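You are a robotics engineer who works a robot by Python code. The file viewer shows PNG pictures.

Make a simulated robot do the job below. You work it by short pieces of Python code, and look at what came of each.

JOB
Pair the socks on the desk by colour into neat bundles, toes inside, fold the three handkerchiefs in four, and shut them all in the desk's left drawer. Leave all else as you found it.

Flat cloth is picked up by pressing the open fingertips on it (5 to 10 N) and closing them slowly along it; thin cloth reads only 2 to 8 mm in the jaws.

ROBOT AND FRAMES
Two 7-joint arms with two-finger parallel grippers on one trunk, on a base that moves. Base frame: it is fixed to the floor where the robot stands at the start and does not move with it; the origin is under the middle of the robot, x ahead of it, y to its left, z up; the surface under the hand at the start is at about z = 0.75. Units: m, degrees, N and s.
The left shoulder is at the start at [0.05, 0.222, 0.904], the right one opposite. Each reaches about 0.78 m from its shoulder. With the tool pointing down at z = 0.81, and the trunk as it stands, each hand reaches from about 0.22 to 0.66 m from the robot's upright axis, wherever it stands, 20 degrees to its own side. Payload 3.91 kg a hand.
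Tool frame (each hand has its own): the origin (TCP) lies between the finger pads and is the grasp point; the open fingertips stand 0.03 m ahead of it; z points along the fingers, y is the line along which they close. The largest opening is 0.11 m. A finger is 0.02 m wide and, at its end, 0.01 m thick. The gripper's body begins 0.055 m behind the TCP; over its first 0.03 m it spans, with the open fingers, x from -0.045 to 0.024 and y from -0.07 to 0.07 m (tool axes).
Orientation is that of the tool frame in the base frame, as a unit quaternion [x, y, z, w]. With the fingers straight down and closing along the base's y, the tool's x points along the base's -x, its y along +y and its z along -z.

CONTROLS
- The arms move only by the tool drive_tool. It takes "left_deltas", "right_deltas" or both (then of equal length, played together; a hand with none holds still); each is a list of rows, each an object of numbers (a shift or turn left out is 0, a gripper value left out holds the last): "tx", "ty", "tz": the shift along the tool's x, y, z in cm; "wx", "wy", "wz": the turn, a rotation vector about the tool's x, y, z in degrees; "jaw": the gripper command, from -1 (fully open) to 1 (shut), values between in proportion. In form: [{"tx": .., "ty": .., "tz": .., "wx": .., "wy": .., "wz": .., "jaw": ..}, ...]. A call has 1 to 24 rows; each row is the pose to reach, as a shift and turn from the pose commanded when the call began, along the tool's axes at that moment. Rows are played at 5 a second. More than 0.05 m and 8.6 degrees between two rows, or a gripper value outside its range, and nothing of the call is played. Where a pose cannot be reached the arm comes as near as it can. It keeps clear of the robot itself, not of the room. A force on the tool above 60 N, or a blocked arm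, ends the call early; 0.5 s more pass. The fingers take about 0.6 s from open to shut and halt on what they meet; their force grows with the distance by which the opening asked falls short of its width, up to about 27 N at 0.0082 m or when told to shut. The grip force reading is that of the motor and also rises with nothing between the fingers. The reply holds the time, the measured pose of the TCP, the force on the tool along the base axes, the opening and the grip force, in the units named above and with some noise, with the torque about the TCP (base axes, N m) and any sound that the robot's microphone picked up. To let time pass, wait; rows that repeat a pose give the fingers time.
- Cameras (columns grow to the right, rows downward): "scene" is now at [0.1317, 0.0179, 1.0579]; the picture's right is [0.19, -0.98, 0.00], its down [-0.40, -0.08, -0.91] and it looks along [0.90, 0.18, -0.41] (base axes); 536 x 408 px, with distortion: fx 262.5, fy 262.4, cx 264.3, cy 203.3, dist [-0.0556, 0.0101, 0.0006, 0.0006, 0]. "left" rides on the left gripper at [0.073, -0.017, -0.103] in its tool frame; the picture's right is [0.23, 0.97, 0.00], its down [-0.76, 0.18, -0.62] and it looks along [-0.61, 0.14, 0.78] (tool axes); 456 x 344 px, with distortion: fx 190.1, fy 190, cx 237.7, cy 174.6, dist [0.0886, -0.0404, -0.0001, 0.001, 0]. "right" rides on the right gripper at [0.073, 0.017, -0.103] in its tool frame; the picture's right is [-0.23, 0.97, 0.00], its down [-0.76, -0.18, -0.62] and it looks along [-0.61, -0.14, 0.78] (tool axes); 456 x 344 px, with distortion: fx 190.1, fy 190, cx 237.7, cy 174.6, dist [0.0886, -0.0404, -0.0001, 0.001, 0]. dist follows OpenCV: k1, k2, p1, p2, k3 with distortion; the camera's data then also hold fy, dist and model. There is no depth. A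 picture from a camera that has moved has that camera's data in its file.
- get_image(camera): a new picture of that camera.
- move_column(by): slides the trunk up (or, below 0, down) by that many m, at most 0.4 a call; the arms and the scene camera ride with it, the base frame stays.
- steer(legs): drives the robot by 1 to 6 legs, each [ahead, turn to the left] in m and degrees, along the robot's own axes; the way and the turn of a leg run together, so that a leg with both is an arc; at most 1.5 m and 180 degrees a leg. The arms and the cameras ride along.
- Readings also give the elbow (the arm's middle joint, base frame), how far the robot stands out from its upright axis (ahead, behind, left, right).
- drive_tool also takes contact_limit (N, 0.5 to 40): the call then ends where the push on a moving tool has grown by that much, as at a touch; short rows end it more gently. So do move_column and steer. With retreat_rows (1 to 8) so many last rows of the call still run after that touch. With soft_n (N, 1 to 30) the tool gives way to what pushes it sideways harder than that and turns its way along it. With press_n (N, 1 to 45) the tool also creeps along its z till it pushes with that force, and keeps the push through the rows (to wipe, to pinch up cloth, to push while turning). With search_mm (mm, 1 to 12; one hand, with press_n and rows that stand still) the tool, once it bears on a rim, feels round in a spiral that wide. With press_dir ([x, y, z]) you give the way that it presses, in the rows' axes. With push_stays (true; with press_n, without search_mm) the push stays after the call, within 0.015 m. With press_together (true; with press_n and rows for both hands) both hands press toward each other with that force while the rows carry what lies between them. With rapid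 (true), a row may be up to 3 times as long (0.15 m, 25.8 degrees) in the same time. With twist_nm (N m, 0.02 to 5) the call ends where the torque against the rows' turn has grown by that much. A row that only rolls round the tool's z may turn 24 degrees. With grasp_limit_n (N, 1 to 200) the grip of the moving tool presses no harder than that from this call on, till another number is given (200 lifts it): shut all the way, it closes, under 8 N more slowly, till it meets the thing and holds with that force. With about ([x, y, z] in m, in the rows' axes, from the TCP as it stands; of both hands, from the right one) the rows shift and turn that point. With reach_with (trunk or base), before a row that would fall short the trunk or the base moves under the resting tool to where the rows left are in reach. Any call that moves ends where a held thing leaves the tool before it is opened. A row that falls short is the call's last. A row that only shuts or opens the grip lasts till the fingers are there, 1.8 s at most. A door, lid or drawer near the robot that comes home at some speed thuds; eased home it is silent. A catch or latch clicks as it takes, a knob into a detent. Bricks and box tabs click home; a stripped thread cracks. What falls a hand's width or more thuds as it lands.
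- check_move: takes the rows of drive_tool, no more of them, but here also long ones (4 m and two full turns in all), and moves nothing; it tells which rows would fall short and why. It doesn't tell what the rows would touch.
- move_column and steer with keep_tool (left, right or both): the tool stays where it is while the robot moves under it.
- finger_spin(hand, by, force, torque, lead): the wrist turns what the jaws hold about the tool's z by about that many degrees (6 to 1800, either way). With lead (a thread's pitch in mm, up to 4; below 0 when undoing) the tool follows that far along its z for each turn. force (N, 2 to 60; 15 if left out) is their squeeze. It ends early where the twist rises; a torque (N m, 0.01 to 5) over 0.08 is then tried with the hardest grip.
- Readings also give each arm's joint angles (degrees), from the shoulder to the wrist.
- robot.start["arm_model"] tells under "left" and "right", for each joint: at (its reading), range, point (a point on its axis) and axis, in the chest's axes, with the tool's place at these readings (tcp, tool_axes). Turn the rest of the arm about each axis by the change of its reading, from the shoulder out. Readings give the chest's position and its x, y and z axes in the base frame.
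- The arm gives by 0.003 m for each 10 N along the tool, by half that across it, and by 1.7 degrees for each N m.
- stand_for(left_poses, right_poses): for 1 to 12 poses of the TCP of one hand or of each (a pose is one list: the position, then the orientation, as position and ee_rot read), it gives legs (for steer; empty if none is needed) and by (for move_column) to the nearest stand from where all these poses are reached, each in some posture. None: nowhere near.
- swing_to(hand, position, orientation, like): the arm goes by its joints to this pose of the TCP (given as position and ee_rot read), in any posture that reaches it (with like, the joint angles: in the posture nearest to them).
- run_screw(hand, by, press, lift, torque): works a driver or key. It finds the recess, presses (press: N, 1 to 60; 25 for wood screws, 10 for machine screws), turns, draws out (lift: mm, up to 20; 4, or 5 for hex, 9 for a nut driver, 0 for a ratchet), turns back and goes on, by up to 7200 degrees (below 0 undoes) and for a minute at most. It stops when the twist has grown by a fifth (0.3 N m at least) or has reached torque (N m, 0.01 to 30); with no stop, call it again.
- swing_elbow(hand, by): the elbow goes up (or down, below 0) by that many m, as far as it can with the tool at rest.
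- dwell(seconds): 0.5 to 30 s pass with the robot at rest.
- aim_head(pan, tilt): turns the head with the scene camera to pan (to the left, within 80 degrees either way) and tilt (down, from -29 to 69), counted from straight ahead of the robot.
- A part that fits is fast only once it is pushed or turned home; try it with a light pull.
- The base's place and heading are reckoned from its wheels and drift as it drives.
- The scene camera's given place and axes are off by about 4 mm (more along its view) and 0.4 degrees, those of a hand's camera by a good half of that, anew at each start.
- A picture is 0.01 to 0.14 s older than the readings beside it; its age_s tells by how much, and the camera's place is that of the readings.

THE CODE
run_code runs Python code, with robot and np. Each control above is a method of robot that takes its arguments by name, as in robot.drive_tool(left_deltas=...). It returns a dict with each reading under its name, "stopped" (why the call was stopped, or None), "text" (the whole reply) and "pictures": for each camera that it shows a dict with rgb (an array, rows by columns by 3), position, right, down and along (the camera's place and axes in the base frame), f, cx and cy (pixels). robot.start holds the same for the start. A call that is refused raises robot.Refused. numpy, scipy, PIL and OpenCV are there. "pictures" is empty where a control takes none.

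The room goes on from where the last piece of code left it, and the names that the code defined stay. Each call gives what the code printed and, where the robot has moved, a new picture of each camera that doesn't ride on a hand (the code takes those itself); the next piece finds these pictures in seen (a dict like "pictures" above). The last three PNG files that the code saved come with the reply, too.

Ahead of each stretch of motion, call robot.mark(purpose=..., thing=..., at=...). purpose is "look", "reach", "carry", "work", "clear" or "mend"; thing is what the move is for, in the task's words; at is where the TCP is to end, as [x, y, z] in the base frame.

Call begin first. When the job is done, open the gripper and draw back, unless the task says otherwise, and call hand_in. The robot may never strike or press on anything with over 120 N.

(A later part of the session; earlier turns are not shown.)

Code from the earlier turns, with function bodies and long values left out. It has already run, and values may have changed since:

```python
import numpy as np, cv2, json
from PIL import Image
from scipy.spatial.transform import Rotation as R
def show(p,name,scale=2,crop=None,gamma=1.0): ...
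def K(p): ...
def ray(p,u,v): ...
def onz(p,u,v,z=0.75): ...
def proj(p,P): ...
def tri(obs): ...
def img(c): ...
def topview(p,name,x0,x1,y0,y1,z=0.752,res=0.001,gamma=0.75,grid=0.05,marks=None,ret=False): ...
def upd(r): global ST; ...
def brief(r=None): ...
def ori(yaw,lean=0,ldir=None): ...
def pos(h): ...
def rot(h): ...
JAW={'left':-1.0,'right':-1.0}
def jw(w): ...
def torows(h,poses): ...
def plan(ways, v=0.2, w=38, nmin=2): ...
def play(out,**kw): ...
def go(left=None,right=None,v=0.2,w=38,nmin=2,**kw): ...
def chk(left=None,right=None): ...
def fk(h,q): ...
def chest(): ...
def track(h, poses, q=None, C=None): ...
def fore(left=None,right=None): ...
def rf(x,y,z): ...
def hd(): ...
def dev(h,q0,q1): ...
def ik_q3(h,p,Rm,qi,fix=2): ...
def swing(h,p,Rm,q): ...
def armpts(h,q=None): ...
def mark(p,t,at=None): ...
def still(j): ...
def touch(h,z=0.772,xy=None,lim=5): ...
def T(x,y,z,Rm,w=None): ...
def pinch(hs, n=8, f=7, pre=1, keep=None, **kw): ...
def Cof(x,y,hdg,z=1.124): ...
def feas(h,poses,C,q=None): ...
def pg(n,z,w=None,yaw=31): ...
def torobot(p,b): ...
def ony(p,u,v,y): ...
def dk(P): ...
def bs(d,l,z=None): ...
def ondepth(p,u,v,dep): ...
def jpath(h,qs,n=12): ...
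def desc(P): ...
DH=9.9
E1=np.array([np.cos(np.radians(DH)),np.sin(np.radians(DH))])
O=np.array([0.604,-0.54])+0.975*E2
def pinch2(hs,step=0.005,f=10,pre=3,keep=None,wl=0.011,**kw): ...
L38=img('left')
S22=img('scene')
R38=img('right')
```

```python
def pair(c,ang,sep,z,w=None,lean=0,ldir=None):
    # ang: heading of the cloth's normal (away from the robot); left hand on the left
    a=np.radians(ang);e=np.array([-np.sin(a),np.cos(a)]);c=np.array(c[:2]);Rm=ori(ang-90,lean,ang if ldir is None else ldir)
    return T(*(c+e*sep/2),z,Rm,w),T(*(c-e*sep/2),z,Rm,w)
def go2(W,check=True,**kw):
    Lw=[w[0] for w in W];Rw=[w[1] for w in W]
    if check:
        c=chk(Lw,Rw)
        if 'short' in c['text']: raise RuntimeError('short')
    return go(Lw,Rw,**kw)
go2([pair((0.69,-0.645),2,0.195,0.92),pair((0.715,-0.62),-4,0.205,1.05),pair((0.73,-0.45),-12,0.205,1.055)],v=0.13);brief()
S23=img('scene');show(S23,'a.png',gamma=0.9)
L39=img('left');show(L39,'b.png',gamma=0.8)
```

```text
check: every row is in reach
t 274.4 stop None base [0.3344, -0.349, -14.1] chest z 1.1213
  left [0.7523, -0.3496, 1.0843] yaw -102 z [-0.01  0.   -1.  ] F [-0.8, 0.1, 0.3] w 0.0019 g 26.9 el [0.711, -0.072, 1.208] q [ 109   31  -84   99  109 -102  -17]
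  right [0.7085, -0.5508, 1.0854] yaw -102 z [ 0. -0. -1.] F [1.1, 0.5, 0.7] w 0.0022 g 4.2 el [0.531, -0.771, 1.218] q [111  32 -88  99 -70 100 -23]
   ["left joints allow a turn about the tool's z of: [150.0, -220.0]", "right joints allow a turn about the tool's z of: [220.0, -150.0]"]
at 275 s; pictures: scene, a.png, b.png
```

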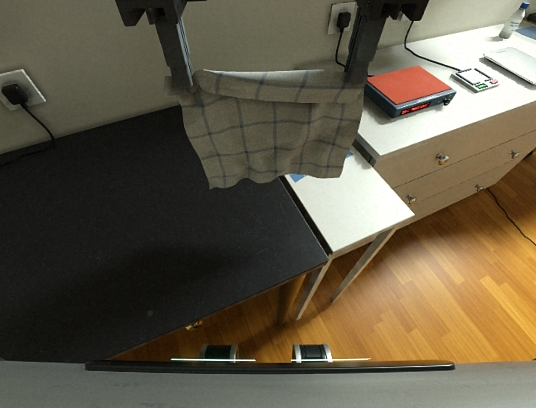

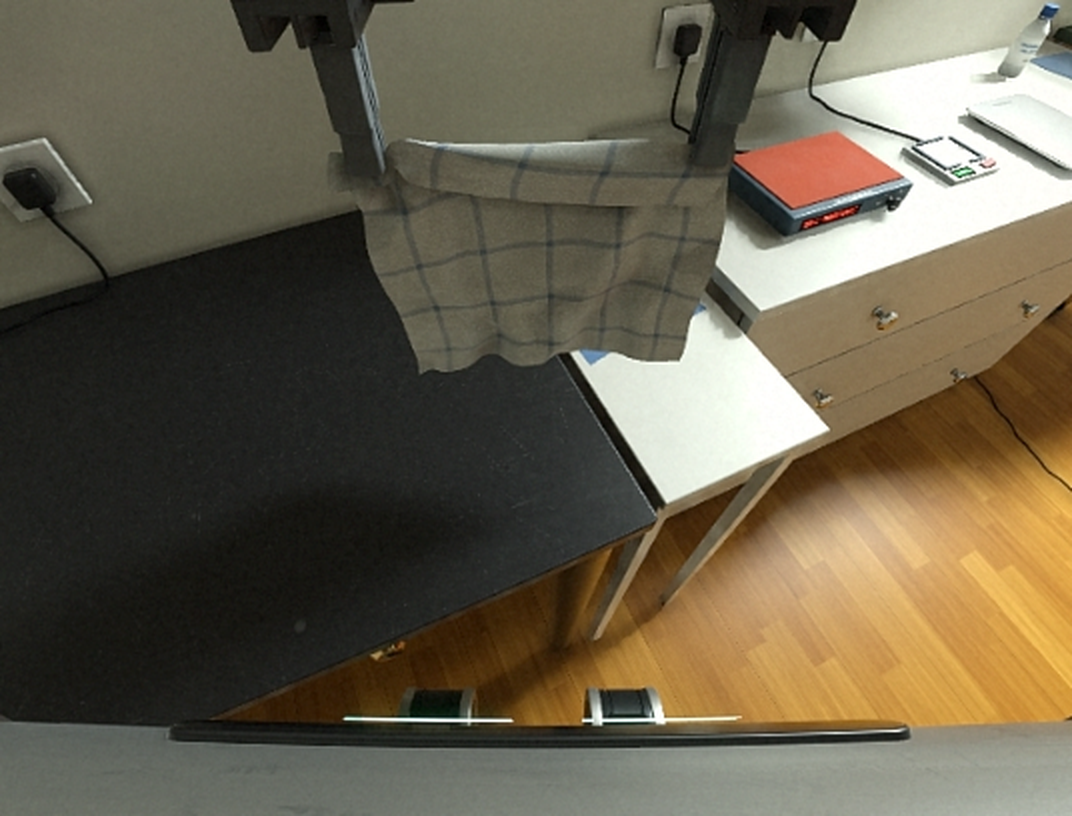

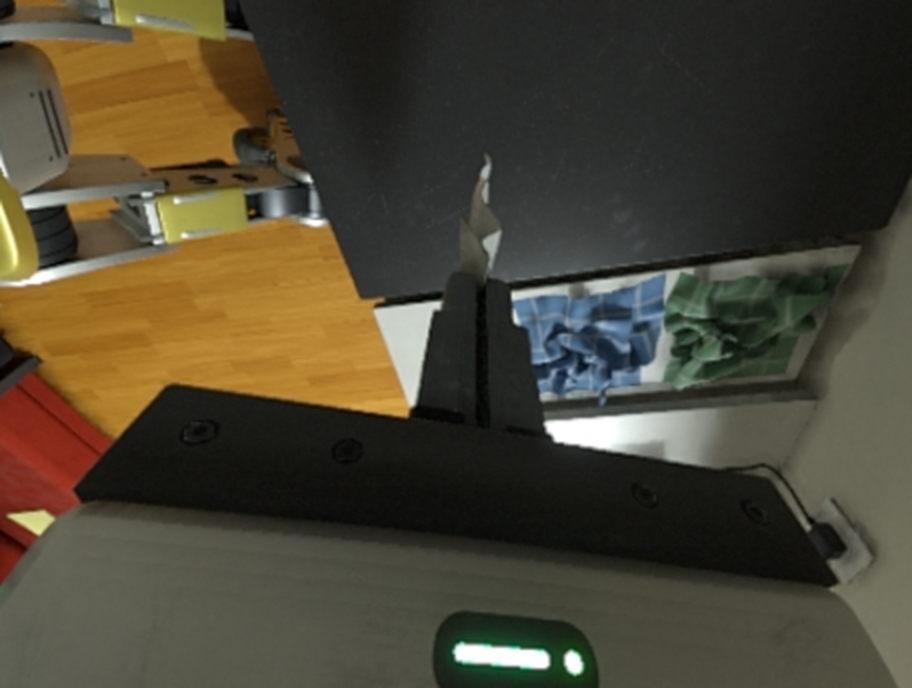

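```python
def onplane(p,u,v,P0,n):
    d=ray(p,u,v);o=p['position'];return o+d*((np.array(P0)-o)@n)/(d@n)
def hangview(p,name,res=0.0005):
    a,b=pos('left'),pos('right');e=(b-a);e[2]=0;L=np.linalg.norm(e);e/=L
    us=np.arange(-0.06,L+0.06,res);zs=np.arange(a[2]+0.01,a[2]-0.31,-res)
    U,Z=np.meshgrid(us,zs);P=np.stack([a[0]+U*e[0],a[1]+U*e[1],Z],-1).reshape(-1,3)
    uv=proj(p,P).reshape(*U.shape,2).astype(np.float32);im=cv2.remap(p['rgb'],uv[...,0],uv[...,1],cv2.INTER_CUBIC)
    im=(255*(im/255.)**0.7).astype(np.uint8).copy()
    for k in np.arange(0,0.3,0.02):
        i=int((0.04+k)/res);cv2.line(im,(0,i),(25,i),(255,255,0),1);cv2.putText(im,'%.2f'%k,(26,i+4),0,0.4,(0,255,255),1)
    for k in np.arange(-0.04,L+0.05,0.02):
        j=int((0.06+k)/res);cv2.line(im,(j,im.shape[0]-15),(j,im.shape[0]),(255,255,0),1);cv2.putText(im,'%.2f'%k,(j-14,im.shape[0]-18),0,0.35,(0,255,255),1)
    Image.fromarray(im).save(name)
S23=img('scene');hangview(S23,'a.png')
```

```text
at 276 s; pictures: a.png
```

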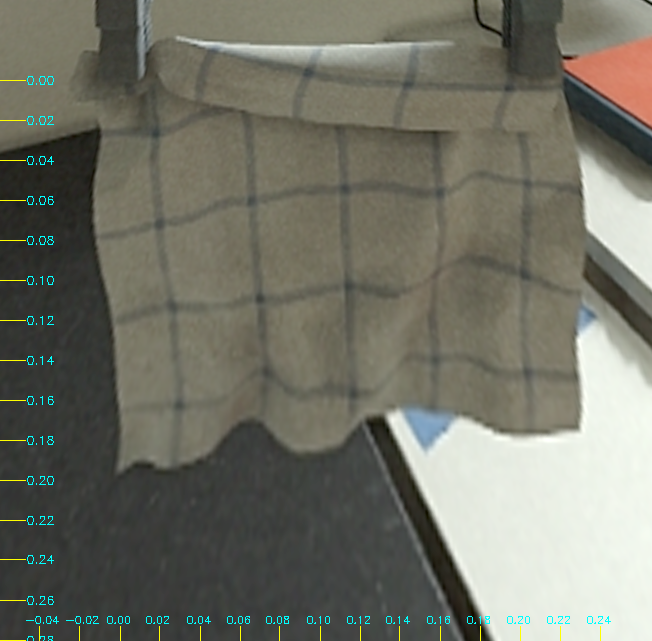

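```python
mark('carry','white handkerchief',bs(0.10,-0.62,0.855))
upd(robot.steer(legs=[[0,24]]));brief()
def hk(d,l,z,sep=0.205,dzl=0.0,ddl=0.0,w=None,lean=0,ang=None):
    a,b=pair(bs(d,l),DH if ang is None else ang,sep,z,w,lean)
    return (a[0]+[*(E1*ddl),dzl],a[1],a[2]),b
go2([hk(0.27,-0.72,1.0,dzl=0.01),hk(0.285,-0.72,0.945,dzl=0.016),hk(0.25,-0.72,0.905,dzl=0.016),hk(0.18,-0.72,0.845,dzl=0.016),hk(0.10,-0.72,0.808,dzl=0.016)],v=0.1);brief()
S24=img('scene');show(S24,'a.png',gamma=0.9)
topview(S24,'b.png',0.6,0.9,-0.45,-0.08,res=0.0005,z=0.752,gamma=1.0,grid=0.02)
L40=img('left');show(L40,'c.png',gamma=0.8)
```

```text
t 278.1 stop None base [0.3324, -0.3511, 10.4] chest z 1.1213
  left [0.7161, -0.1775, 1.0844] yaw -78 z [-0. -0. -1.] F [-0.7, -0.2, -0.2] w 0.0019 g 26.8 el [0.565, 0.059, 1.208] q [ 108   31  -84  100  109 -102  -17]
  right [0.7585, -0.3786, 1.0852] yaw -77 z [ 0.  0. -1.] F [0.1, -0.1, 1.2] w 0.0022 g 4.2 el [0.687, -0.653, 1.217] q [111  32 -88  99 -70 100 -23]
check: every row is in reach
t 282.7 stop None base [0.3324, -0.3511, 10.4] chest z 1.1211
  left [0.6403, -0.1701, 0.854] yaw -80 z [-0. -0. -1.] F [-0.4, -0.9, 1.3] w 0.0019 g 26.9 el [0.545, 0.098, 1.095] q [  85   40 -101  124   79  -80   -6]
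  right [0.6764, -0.372, 0.838] yaw -80 z [-0.  0. -1.] F [0.8, 2.4, 1.4] w 0.0022 g 3.8 el [0.705, -0.65, 1.1] q [  87   32 -106  120 -102   76    0]
   ["left joints allow a turn about the tool's z of: [160.0, -180.0]", "right joints allow a turn about the tool's z of: [190.0, -170.0]"]
at 283 s; pictures: scene, a.png, b.png, c.png
```

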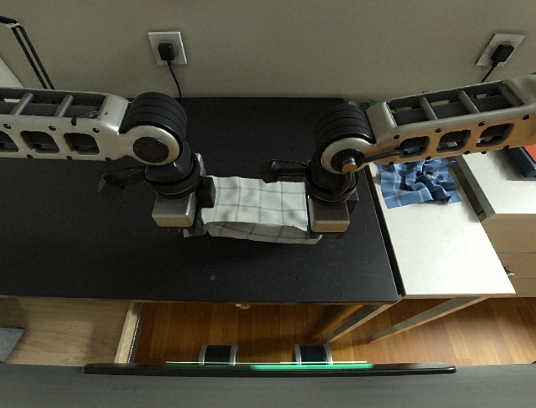

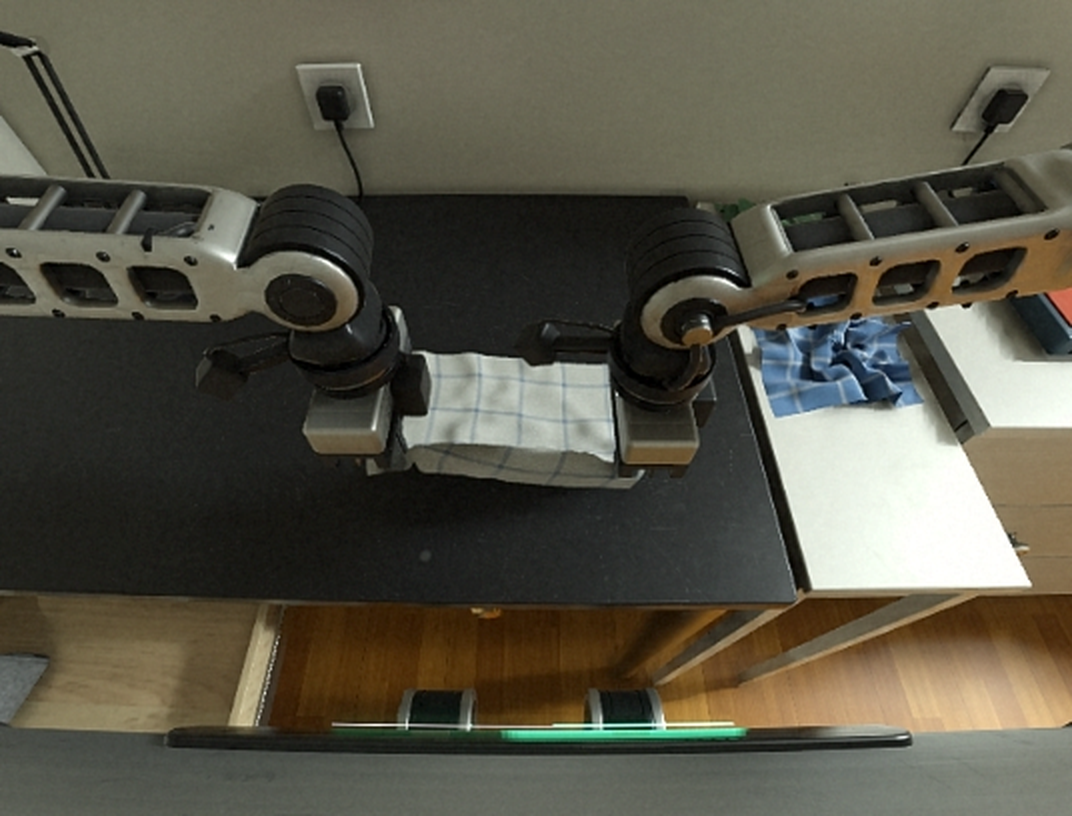

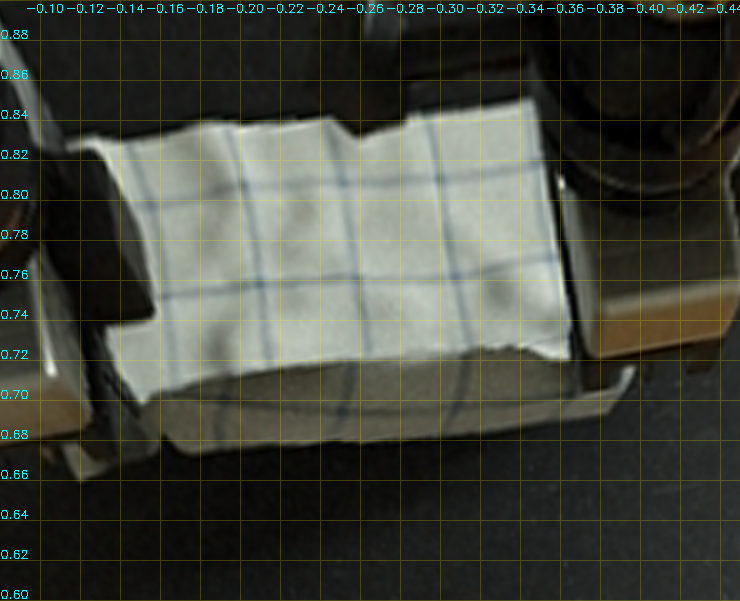

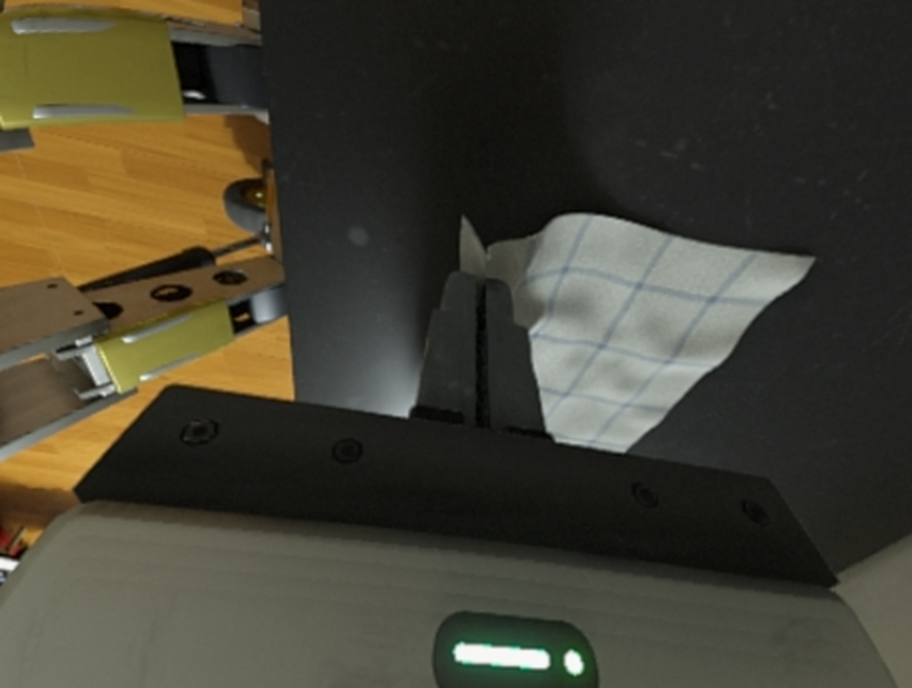

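```python
def todesk(p):
    A=R.from_euler('z',DH,degrees=True).as_matrix();q=dict(p);q['position']=A.T@(np.array(p['position'])-[*O,0])
    for k in ('right','down','along'): q[k]=A.T@np.array(p[k])
    return q
def dview(p,name,d0,d1,l0,l1,**kw):
    kw.setdefault('grid',0.02);kw.setdefault('res',0.0005);kw.setdefault('z',0.751);kw.setdefault('gamma',0.9)
    return topview(todesk(p),name,d0,d1,l0,l1,**kw)
R40=img('right')
dview(L40,'a.png',0.06,0.34,-0.9,-0.54);dview(R40,'b.png',0.06,0.34,-0.9,-0.54);dview(S24,'c.png',0.06,0.34,-0.9,-0.54)
print(dk(pos('left')),dk(pos('right')))
```

```text
[ 0.0994 -0.6168] [ 0.1002 -0.8219]
at 283 s; pictures: a.png, b.png, c.png
```

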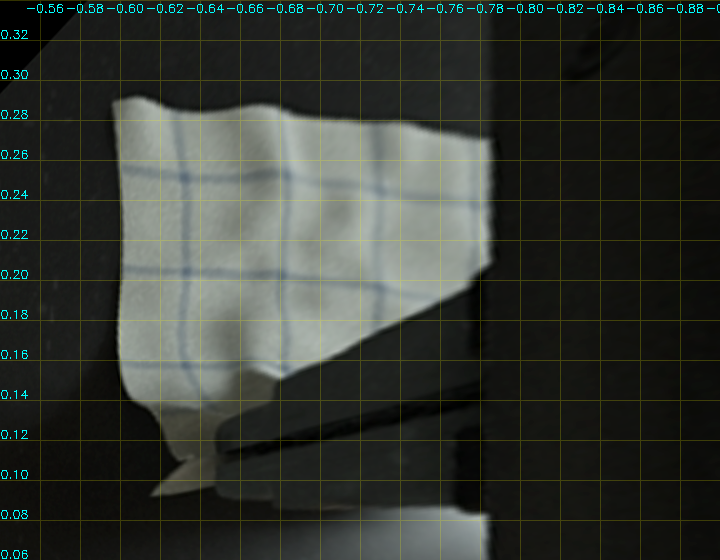

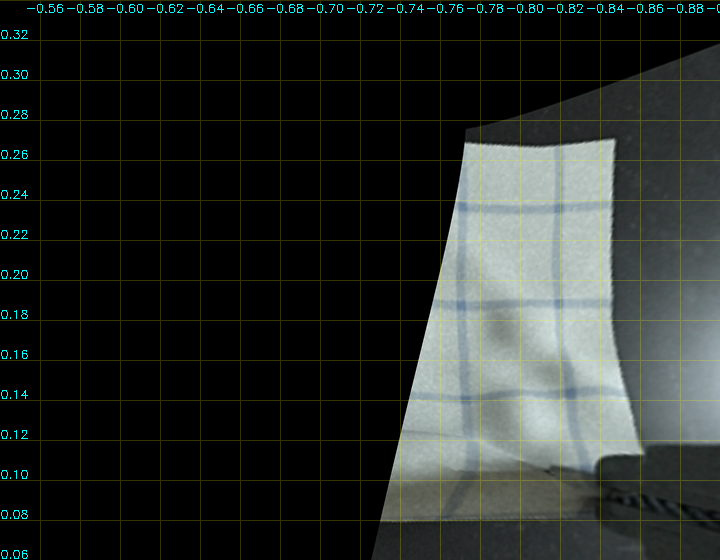

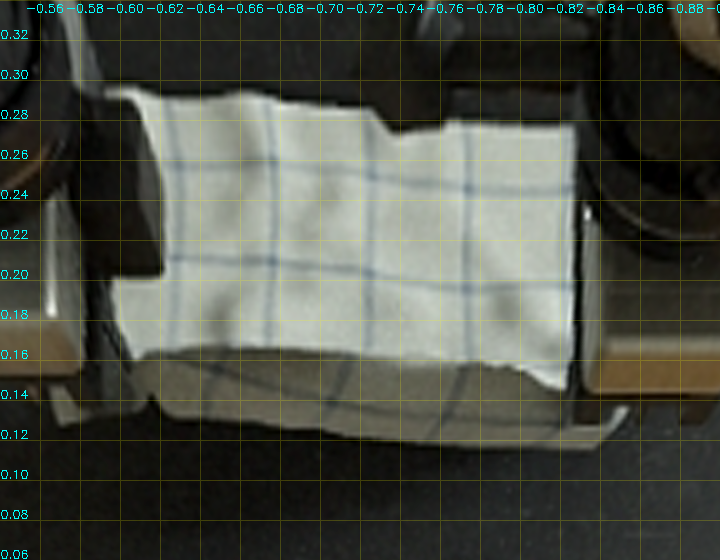

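```python
def TD(d,l,z,yaw=-90,w=None,lean=0,ldir=0): return T(*bs(d,l),z,ori(DH+yaw,lean,DH+ldir),w)
mark('work','white handkerchief',TD(0.238,-0.612,0.757)[0])
go([TD(0.165,-0.614,0.822),TD(0.212,-0.612,0.793),TD(0.238,-0.612,0.759)],[TD(0.145,-0.826,0.808),TD(0.183,-0.829,0.785),TD(0.204,-0.829,0.759)],v=0.07);brief()
L41=img('left');R41=img('right');S25=img('scene')
dview(L41,'a.png',0.1,0.34,-0.9,-0.54);dview(R41,'b.png',0.1,0.34,-0.9,-0.54);show(S25,'c.png',scale=5,crop=(170,140,360,260),gamma=0.9)
```

```text
t 286.0 stop None base [0.3324, -0.3511, 10.4] chest z 1.1208
  left [0.7764, -0.1428, 0.7899] yaw -80 z [ 0.01  0.   -1.  ] F [-0.6, -2.8, 2.4] w 0.0019 g 27.0 el [0.58, 0.052, 1.065] q [  79   29 -101   86   81  -73  -31]
  right [0.7806, -0.3603, 0.7898] yaw -80 z [ 0. -0. -1.] F [-0.4, 3.3, 3.3] w 0.0024 g 4.5 el [0.71, -0.622, 1.077] q [  82   26 -106   93  -98   71  -21]
   ["left joints allow a turn about the tool's z of: [140.0, -210.0]", "right joints allow a turn about the tool's z of: [190.0, -150.0]"]
at 286 s; pictures: scene, a.png, b.png, c.png
```

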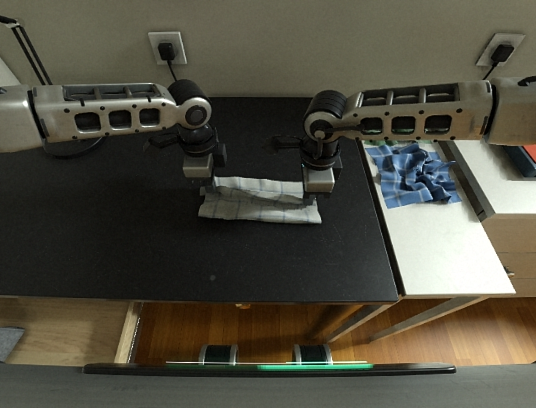

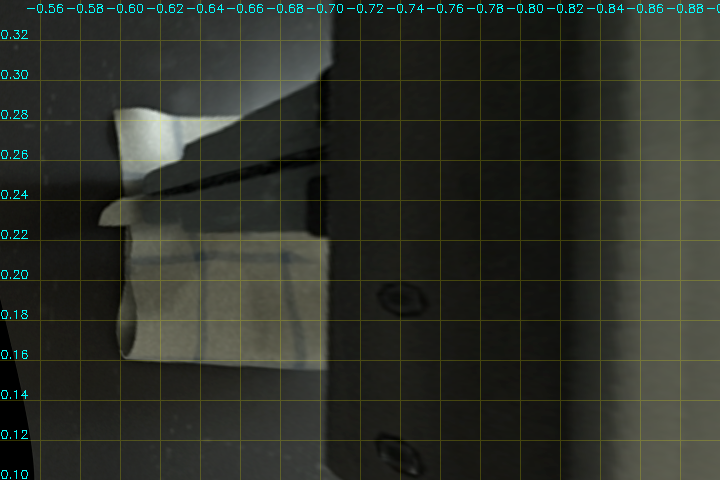

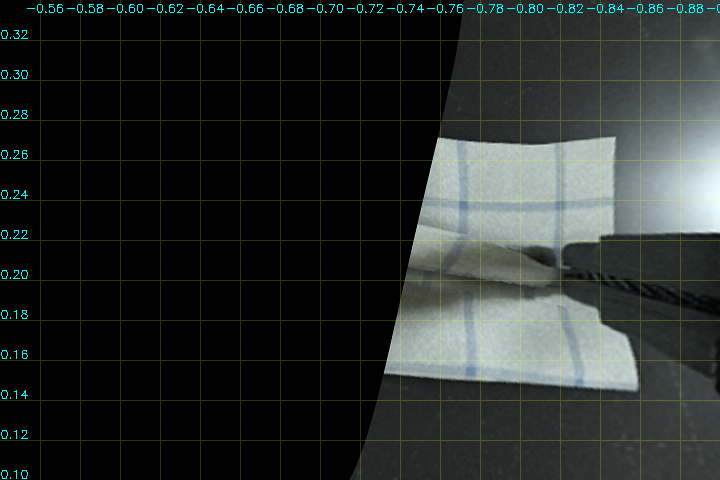

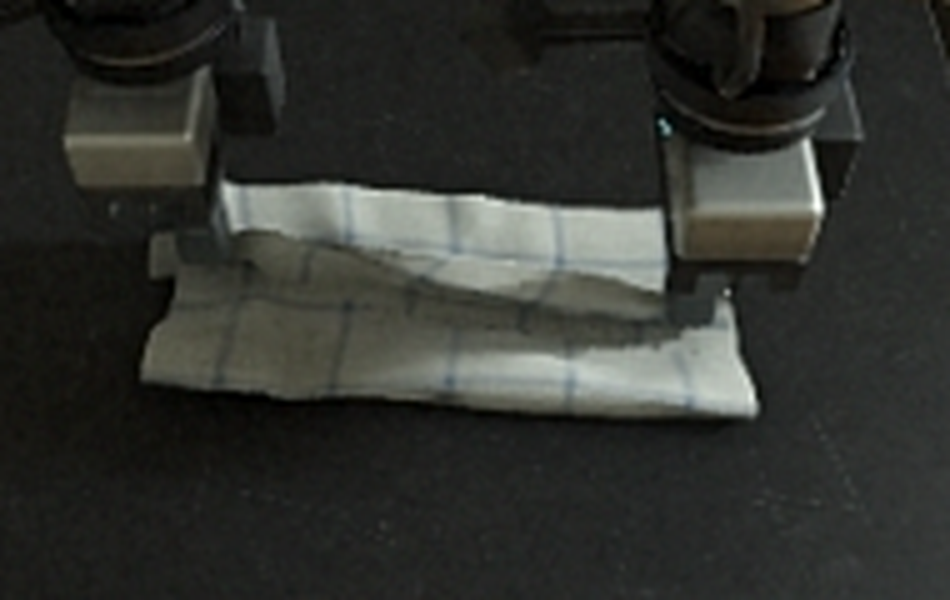

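```python
mark('clear','white handkerchief',TD(0.30,-0.6,0.83)[0])
go([TD(0.248,-0.613,0.758,w=0.022),TD(0.302,-0.613,0.758,w=0.022),TD(0.305,-0.60,0.82,w=0.03)],[TD(0.214,-0.828,0.757,w=0.022),TD(0.285,-0.828,0.757,w=0.022),TD(0.288,-0.84,0.82,w=0.03)],v=0.06);brief()
L41=img('left');R41=img('right');S25=img('scene')
dview(L41,'a.png',0.1,0.34,-0.9,-0.54);dview(R41,'b.png',0.1,0.34,-0.9,-0.54);dview(S25,'c.png',0.1,0.34,-0.9,-0.54)
```

```text
t 289.4 stop None base [0.3324, -0.3511, 10.4] chest z 1.1201
  left [0.8398, -0.1172, 0.8488] yaw -80 z [-0. -0. -1.] F [-0.9, -0.9, -0.8] w 0.0312 g 0.0 el [0.598, 0.031, 1.091] q [ 84  24 -97  69  89 -80 -45]
  right [0.8641, -0.3585, 0.8495] yaw -80 z [-0. -0. -1.] F [1.3, 2.8, 1.0] w 0.0295 g 0.0 el [0.717, -0.598, 1.1] q [  87   22 -100   74  -90   78  -37]
   ["left joints allow a turn about the tool's z of: [120.0, -210.0]", "right joints allow a turn about the tool's z of: [210.0, -130.0]"]
at 289 s; pictures: scene, a.png, b.png, c.png
```

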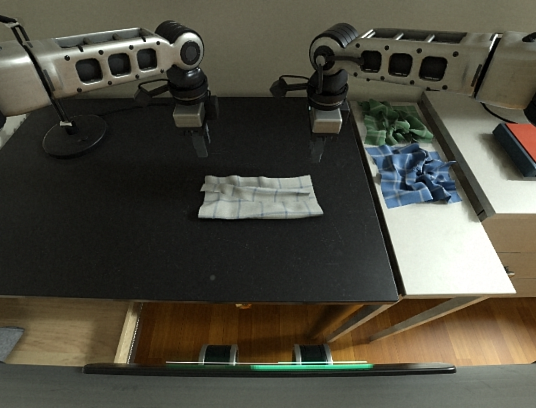

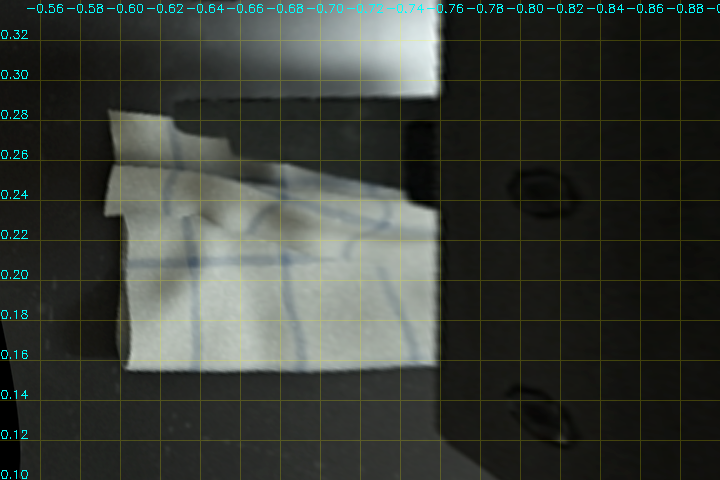

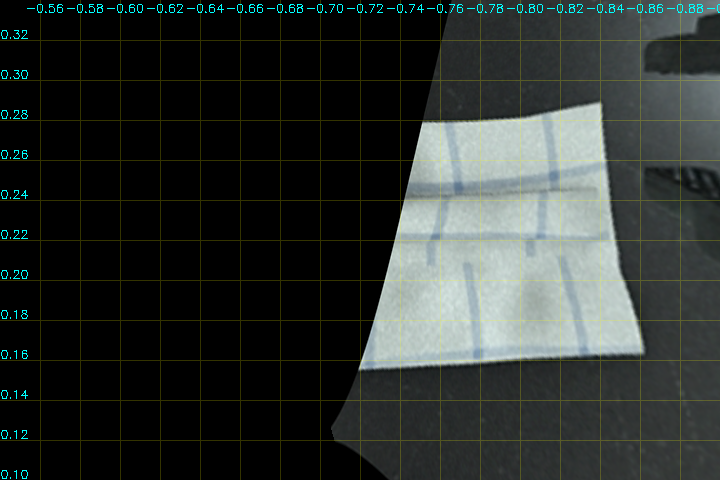

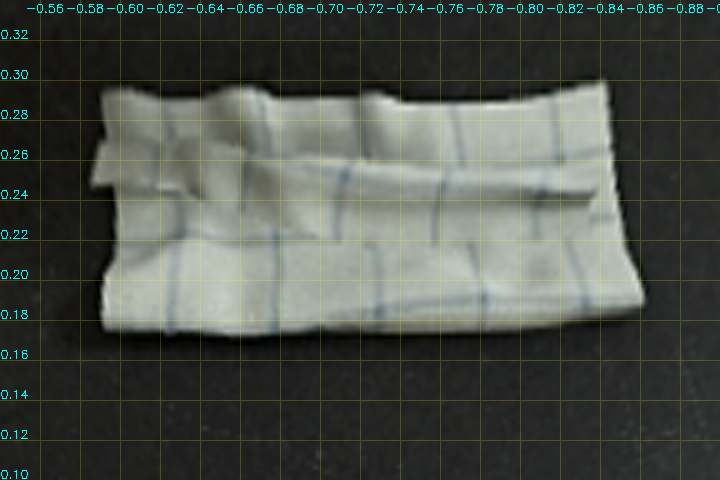

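```python
show(L41,'a.png',scale=5,crop=(40,60,240,220),gamma=0.8)
show(R41,'b.png',scale=5,crop=(40,0,260,170),gamma=1.2)
show(S25,'c.png',scale=8,crop=(190,160,335,235),gamma=1.0)
```

```text
at 289 s; pictures: a.png, b.png, c.png
```

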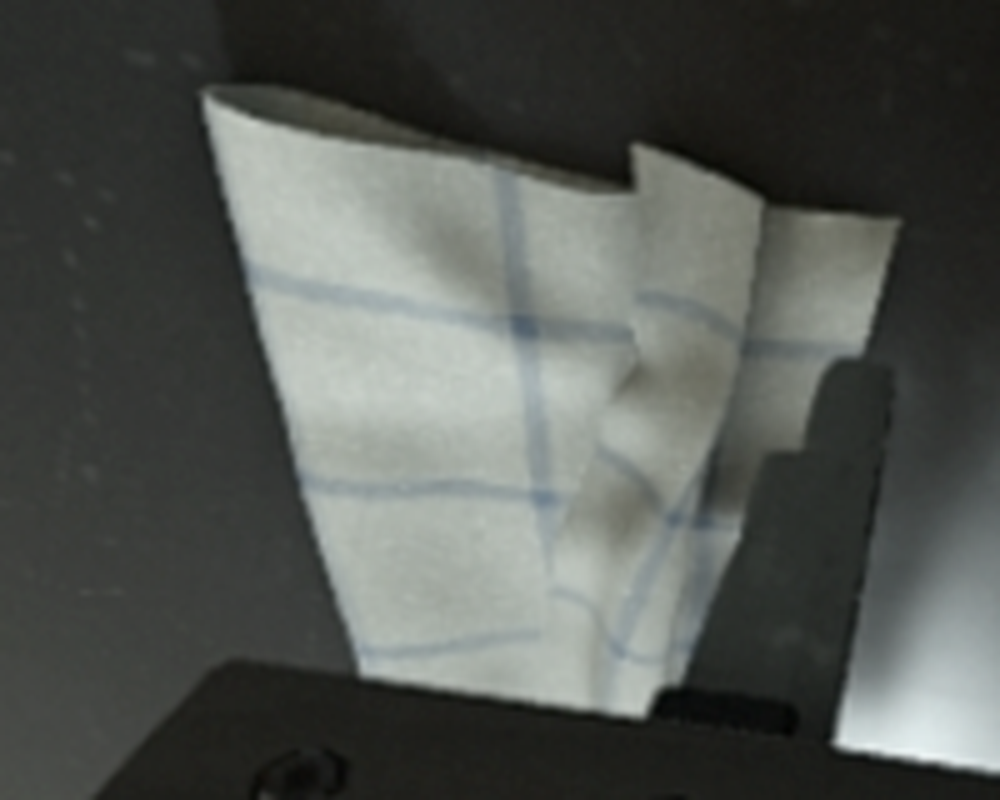

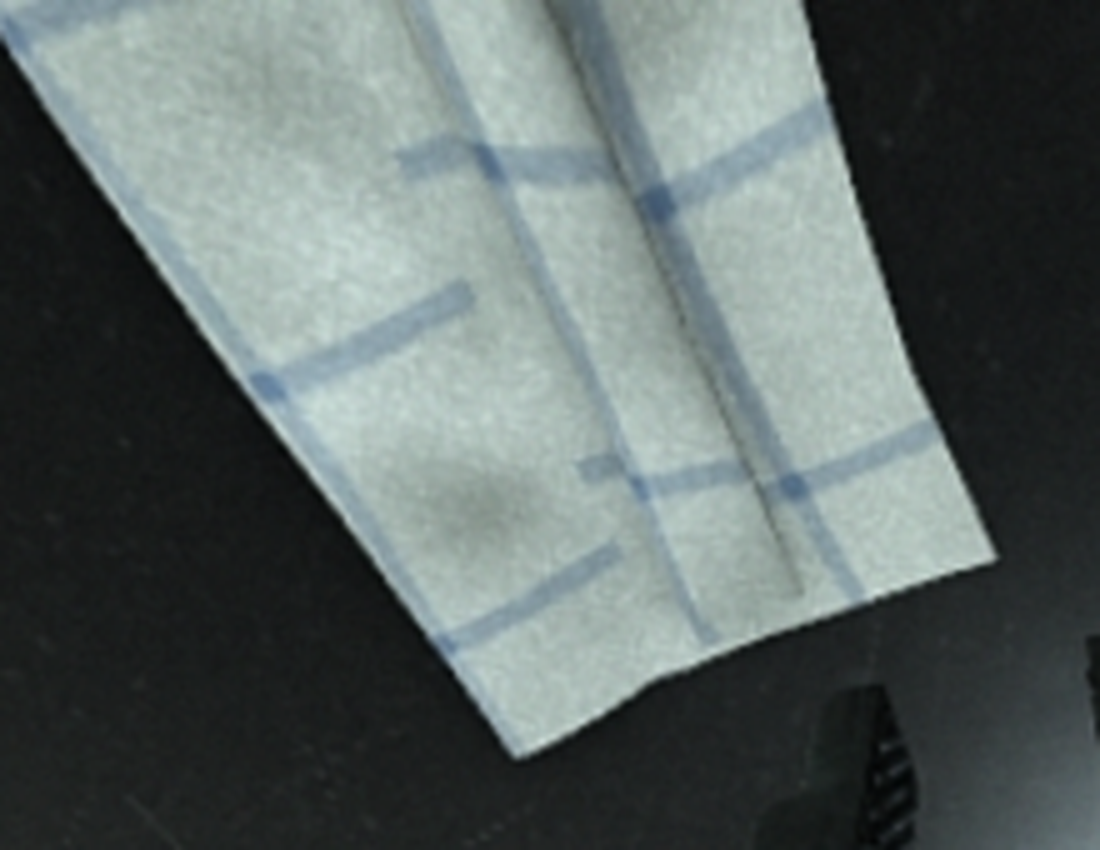

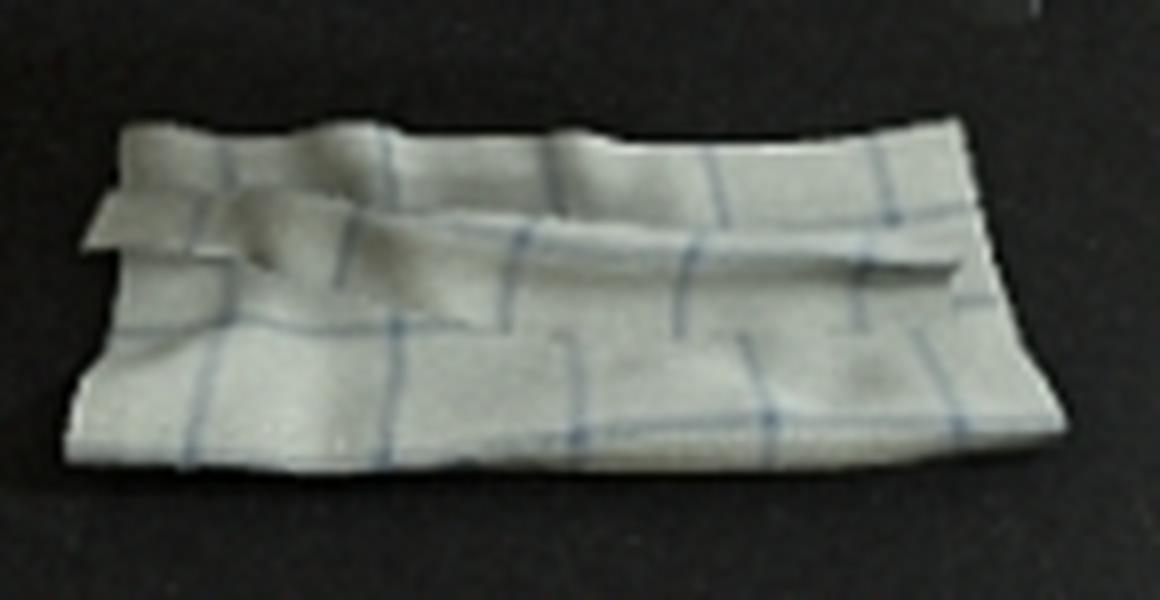

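```python
def pinch2(hs,step=0.005,f=10,pre=3,keep=None,wl=0.011,nshut=1,**kw):
    if isinstance(hs,str): hs=[hs]
    n=max(int(round((max((1-JAW[h])/2*0.11 for h in hs)-wl)/step)),1);D={}
    for h in hs:
        w0=(1-JAW[h])/2*0.11;rows=[still(JAW[h])]*pre
        s=0 if not keep or h not in keep else np.sign(rot(h).as_matrix()[:2,1]@np.array(keep[h][:2]))
        yv=rot(h).as_matrix()[:,1].copy();yv[2]=0;yv/=np.linalg.norm(yv);t=rot(h).inv().apply(yv)*s*100/2
        for w in list(np.linspace(w0,wl,n+1)[1:])+[0]*nshut:
            k=w0-max(w,0.003);rows.append(dict(tx=float(t[0]*k),ty=float(t[1]*k),tz=float(t[2]*k),wx=0,wy=0,wz=0,jaw=1.0 if w==0 else jw(w)))
        D[h+'_deltas']=rows
    r=upd(robot.drive_tool(**D,press_n=f,**kw))
    for h in hs: JAW[h]=1.0
    return r
mark('mend','white handkerchief',TD(0.172,-0.618,0.752)[0])
go([TD(0.19,-0.616,0.80,w=0.036),TD(0.171,-0.618,0.775,w=0.036),TD(0.171,-0.618,0.755,w=0.036)],[TD(0.195,-0.838,0.80,w=0.036),TD(0.178,-0.838,0.775,w=0.036),TD(0.178,-0.838,0.755,w=0.036)],v=0.1)
pinch2(['left','right']);brief()
L42=img('left');R42=img('right');show(L42,'a.png',gamma=0.8);show(R42,'b.png',gamma=1.0)
```

```text
t 295.0 stop None base [0.3324, -0.3511, 10.4] chest z 1.1207
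  left [0.7112, -0.1598, 0.7817] yaw -80 z [ 0.  0. -1.] F [-1.1, -0.5, 8.5] w 0.0099 g 27.0 el [0.563, 0.071, 1.06] q [  77   34 -103  102   75  -73  -18]
  right [0.7567, -0.3739, 0.7807] yaw -80 z [ 0.01  0.01 -1.  ] F [-0.4, 1.2, 10.0] w 0.0097 g 26.9 el [0.705, -0.64, 1.073] q [  81   30 -108  100 -102   69  -17]
   ["left joints allow a turn about the tool's z of: [150.0, -220.0]", "right joints allow a turn about the tool's z of: [190.0, -150.0]"]
at 295 s; pictures: scene, a.png, b.png
```

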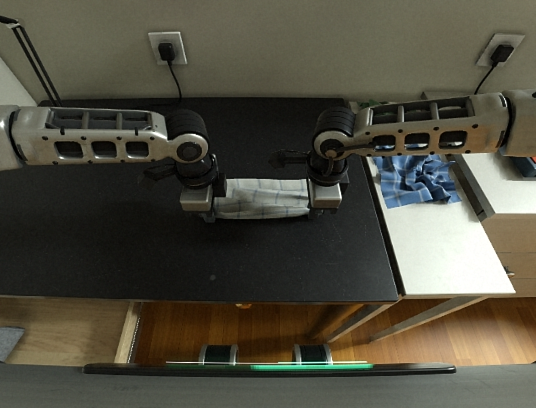

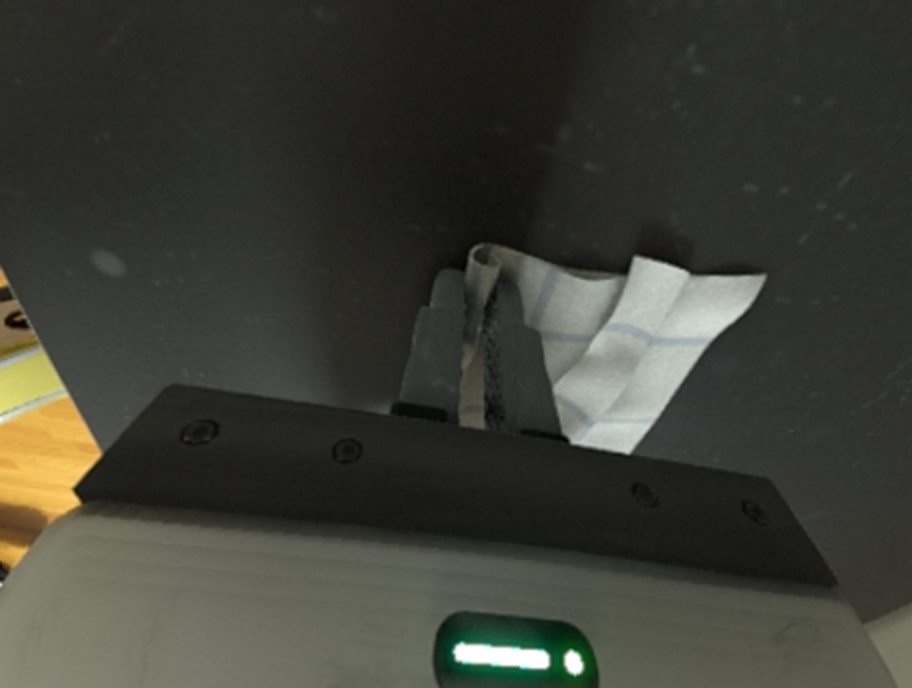

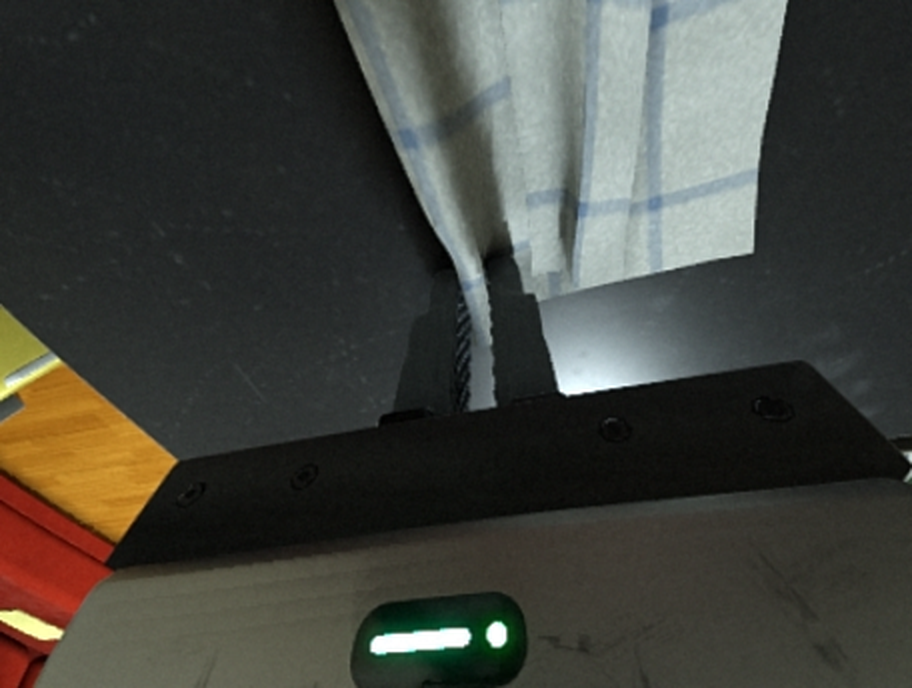

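```python
pinch2(['left','right'],pre=0,wl=0.0,step=1,nshut=1) if False else None
upd(robot.drive_tool(left_deltas=[still(1)]*2,right_deltas=[still(1)]*2));brief()
go([TD(0.18,-0.618,0.80),TD(0.20,-0.618,0.885)],[TD(0.183,-0.838,0.80),TD(0.20,-0.838,0.885)],v=0.1);brief()
L42=img('left');R42=img('right');show(L42,'a.png',gamma=0.8);show(R42,'b.png',gamma=1.0)
S26=img('scene');hangview(S26,'c.png')
```

```text
t 295.4 stop None base [0.3324, -0.3511, 10.4] chest z 1.1207
  left [0.7112, -0.1598, 0.7817] yaw -80 z [ 0.  0. -1.] F [-0.9, -0.5, 8.7] w 0.0099 g 27.0 el [0.563, 0.071, 1.06] q [  77   34 -103  102   75  -73  -18]
  right [0.7568, -0.3738, 0.7807] yaw -80 z [ 0.01  0.01 -1.  ] F [-0.6, 1.1, 10.4] w 0.0097 g 26.4 el [0.705, -0.64, 1.073] q [  81   30 -108  100 -102   69  -17]
   ["left joints allow a turn about the tool's z of: [150.0, -220.0]", "right joints allow a turn about the tool's z of: [190.0, -150.0]"]
t 297.5 stop None base [0.3324, -0.3511, 10.4] chest z 1.1238
  left [0.7411, -0.1524, 0.912] yaw -80 z [-0.01 -0.   -1.  ] F [-1.1, -0.8, 0.4] w 0.0097 g 26.3 el [0.568, 0.076, 1.125] q [ 91  34 -95 101  90 -86 -23]
  right [0.7771, -0.3707, 0.9102] yaw -80 z [-0.01 -0.   -1.  ] F [-0.9, 0.4, 0.6] w 0.0095 g 27.2 el [0.706, -0.647, 1.137] q [ 94  32 -99 101 -88  83 -20]
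   ["left joints allow a turn about the tool's z of: [140.0, -190.0]", "right joints allow a turn about the tool's z of: [190.0, -150.0]"]
at 298 s; pictures: scene, a.png, b.png, c.png
```

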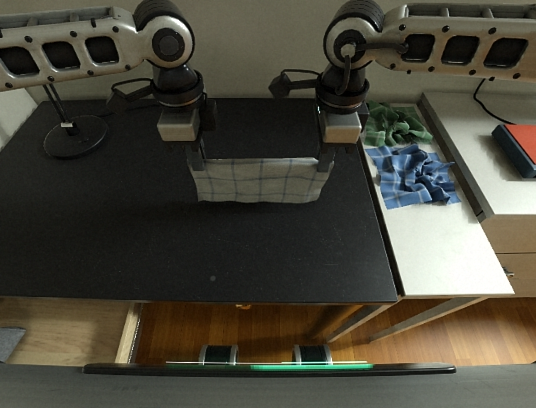

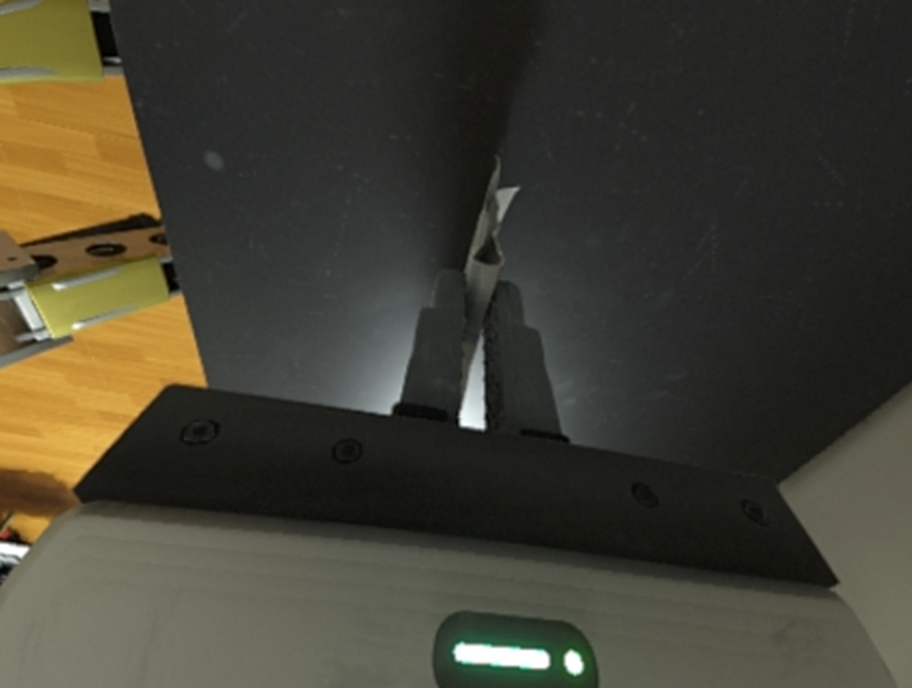

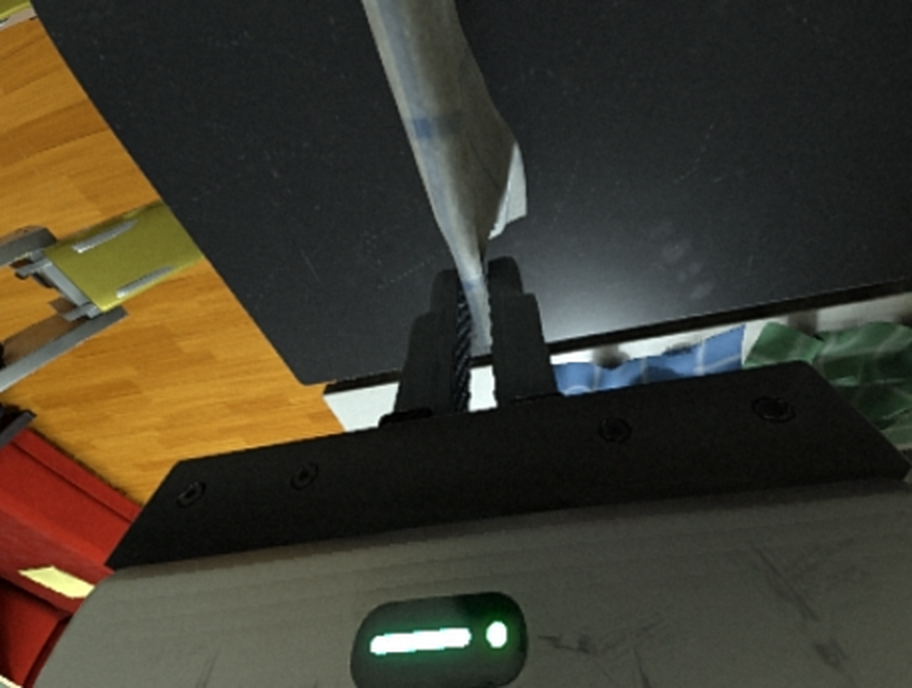

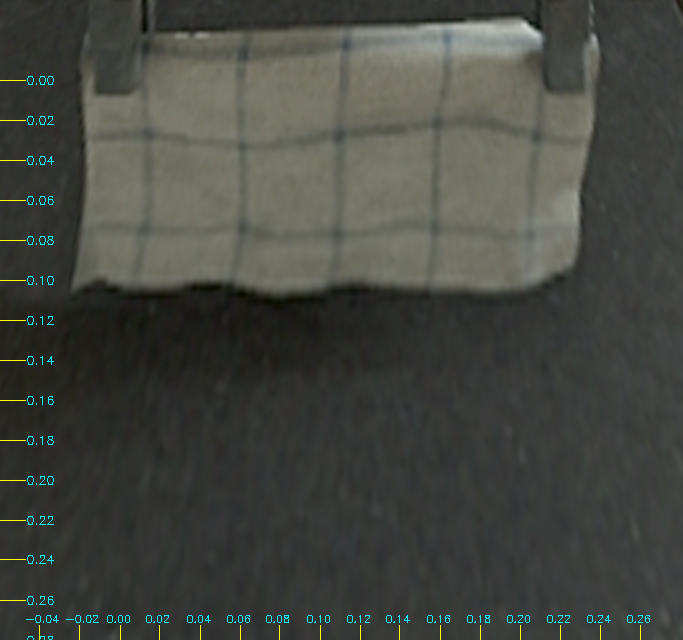

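```python
L42=img('left');R42=img('right')
show(L42,'a.png',scale=9,crop=(205,65,295,165),gamma=0.7);show(R42,'b.png',scale=7,crop=(170,0,300,150),gamma=0.9)
for h,p,l in(('L',L42,-0.60),('R',R42,-0.855)):
    for dz in (0.04,0.07,0.105): print(h,dz,[np.round(proj(p,bs(0.2+dd,l,0.882-dz))[0]) for dd in (0,0.02)])
```

```text
L 0.04 [array([240., 106.]), array([261., 111.])]
L 0.07 [array([240.,  96.]), array([259., 101.])]
L 0.105 [array([240.,  87.]), array([257.,  91.])]
R 0.04 [array([243., 140.]), array([263., 136.])]
R 0.07 [array([242., 127.]), array([260., 123.])]
R 0.105 [array([242., 115.]), array([258., 112.])]
at 299 s; pictures: a.png, b.png
```

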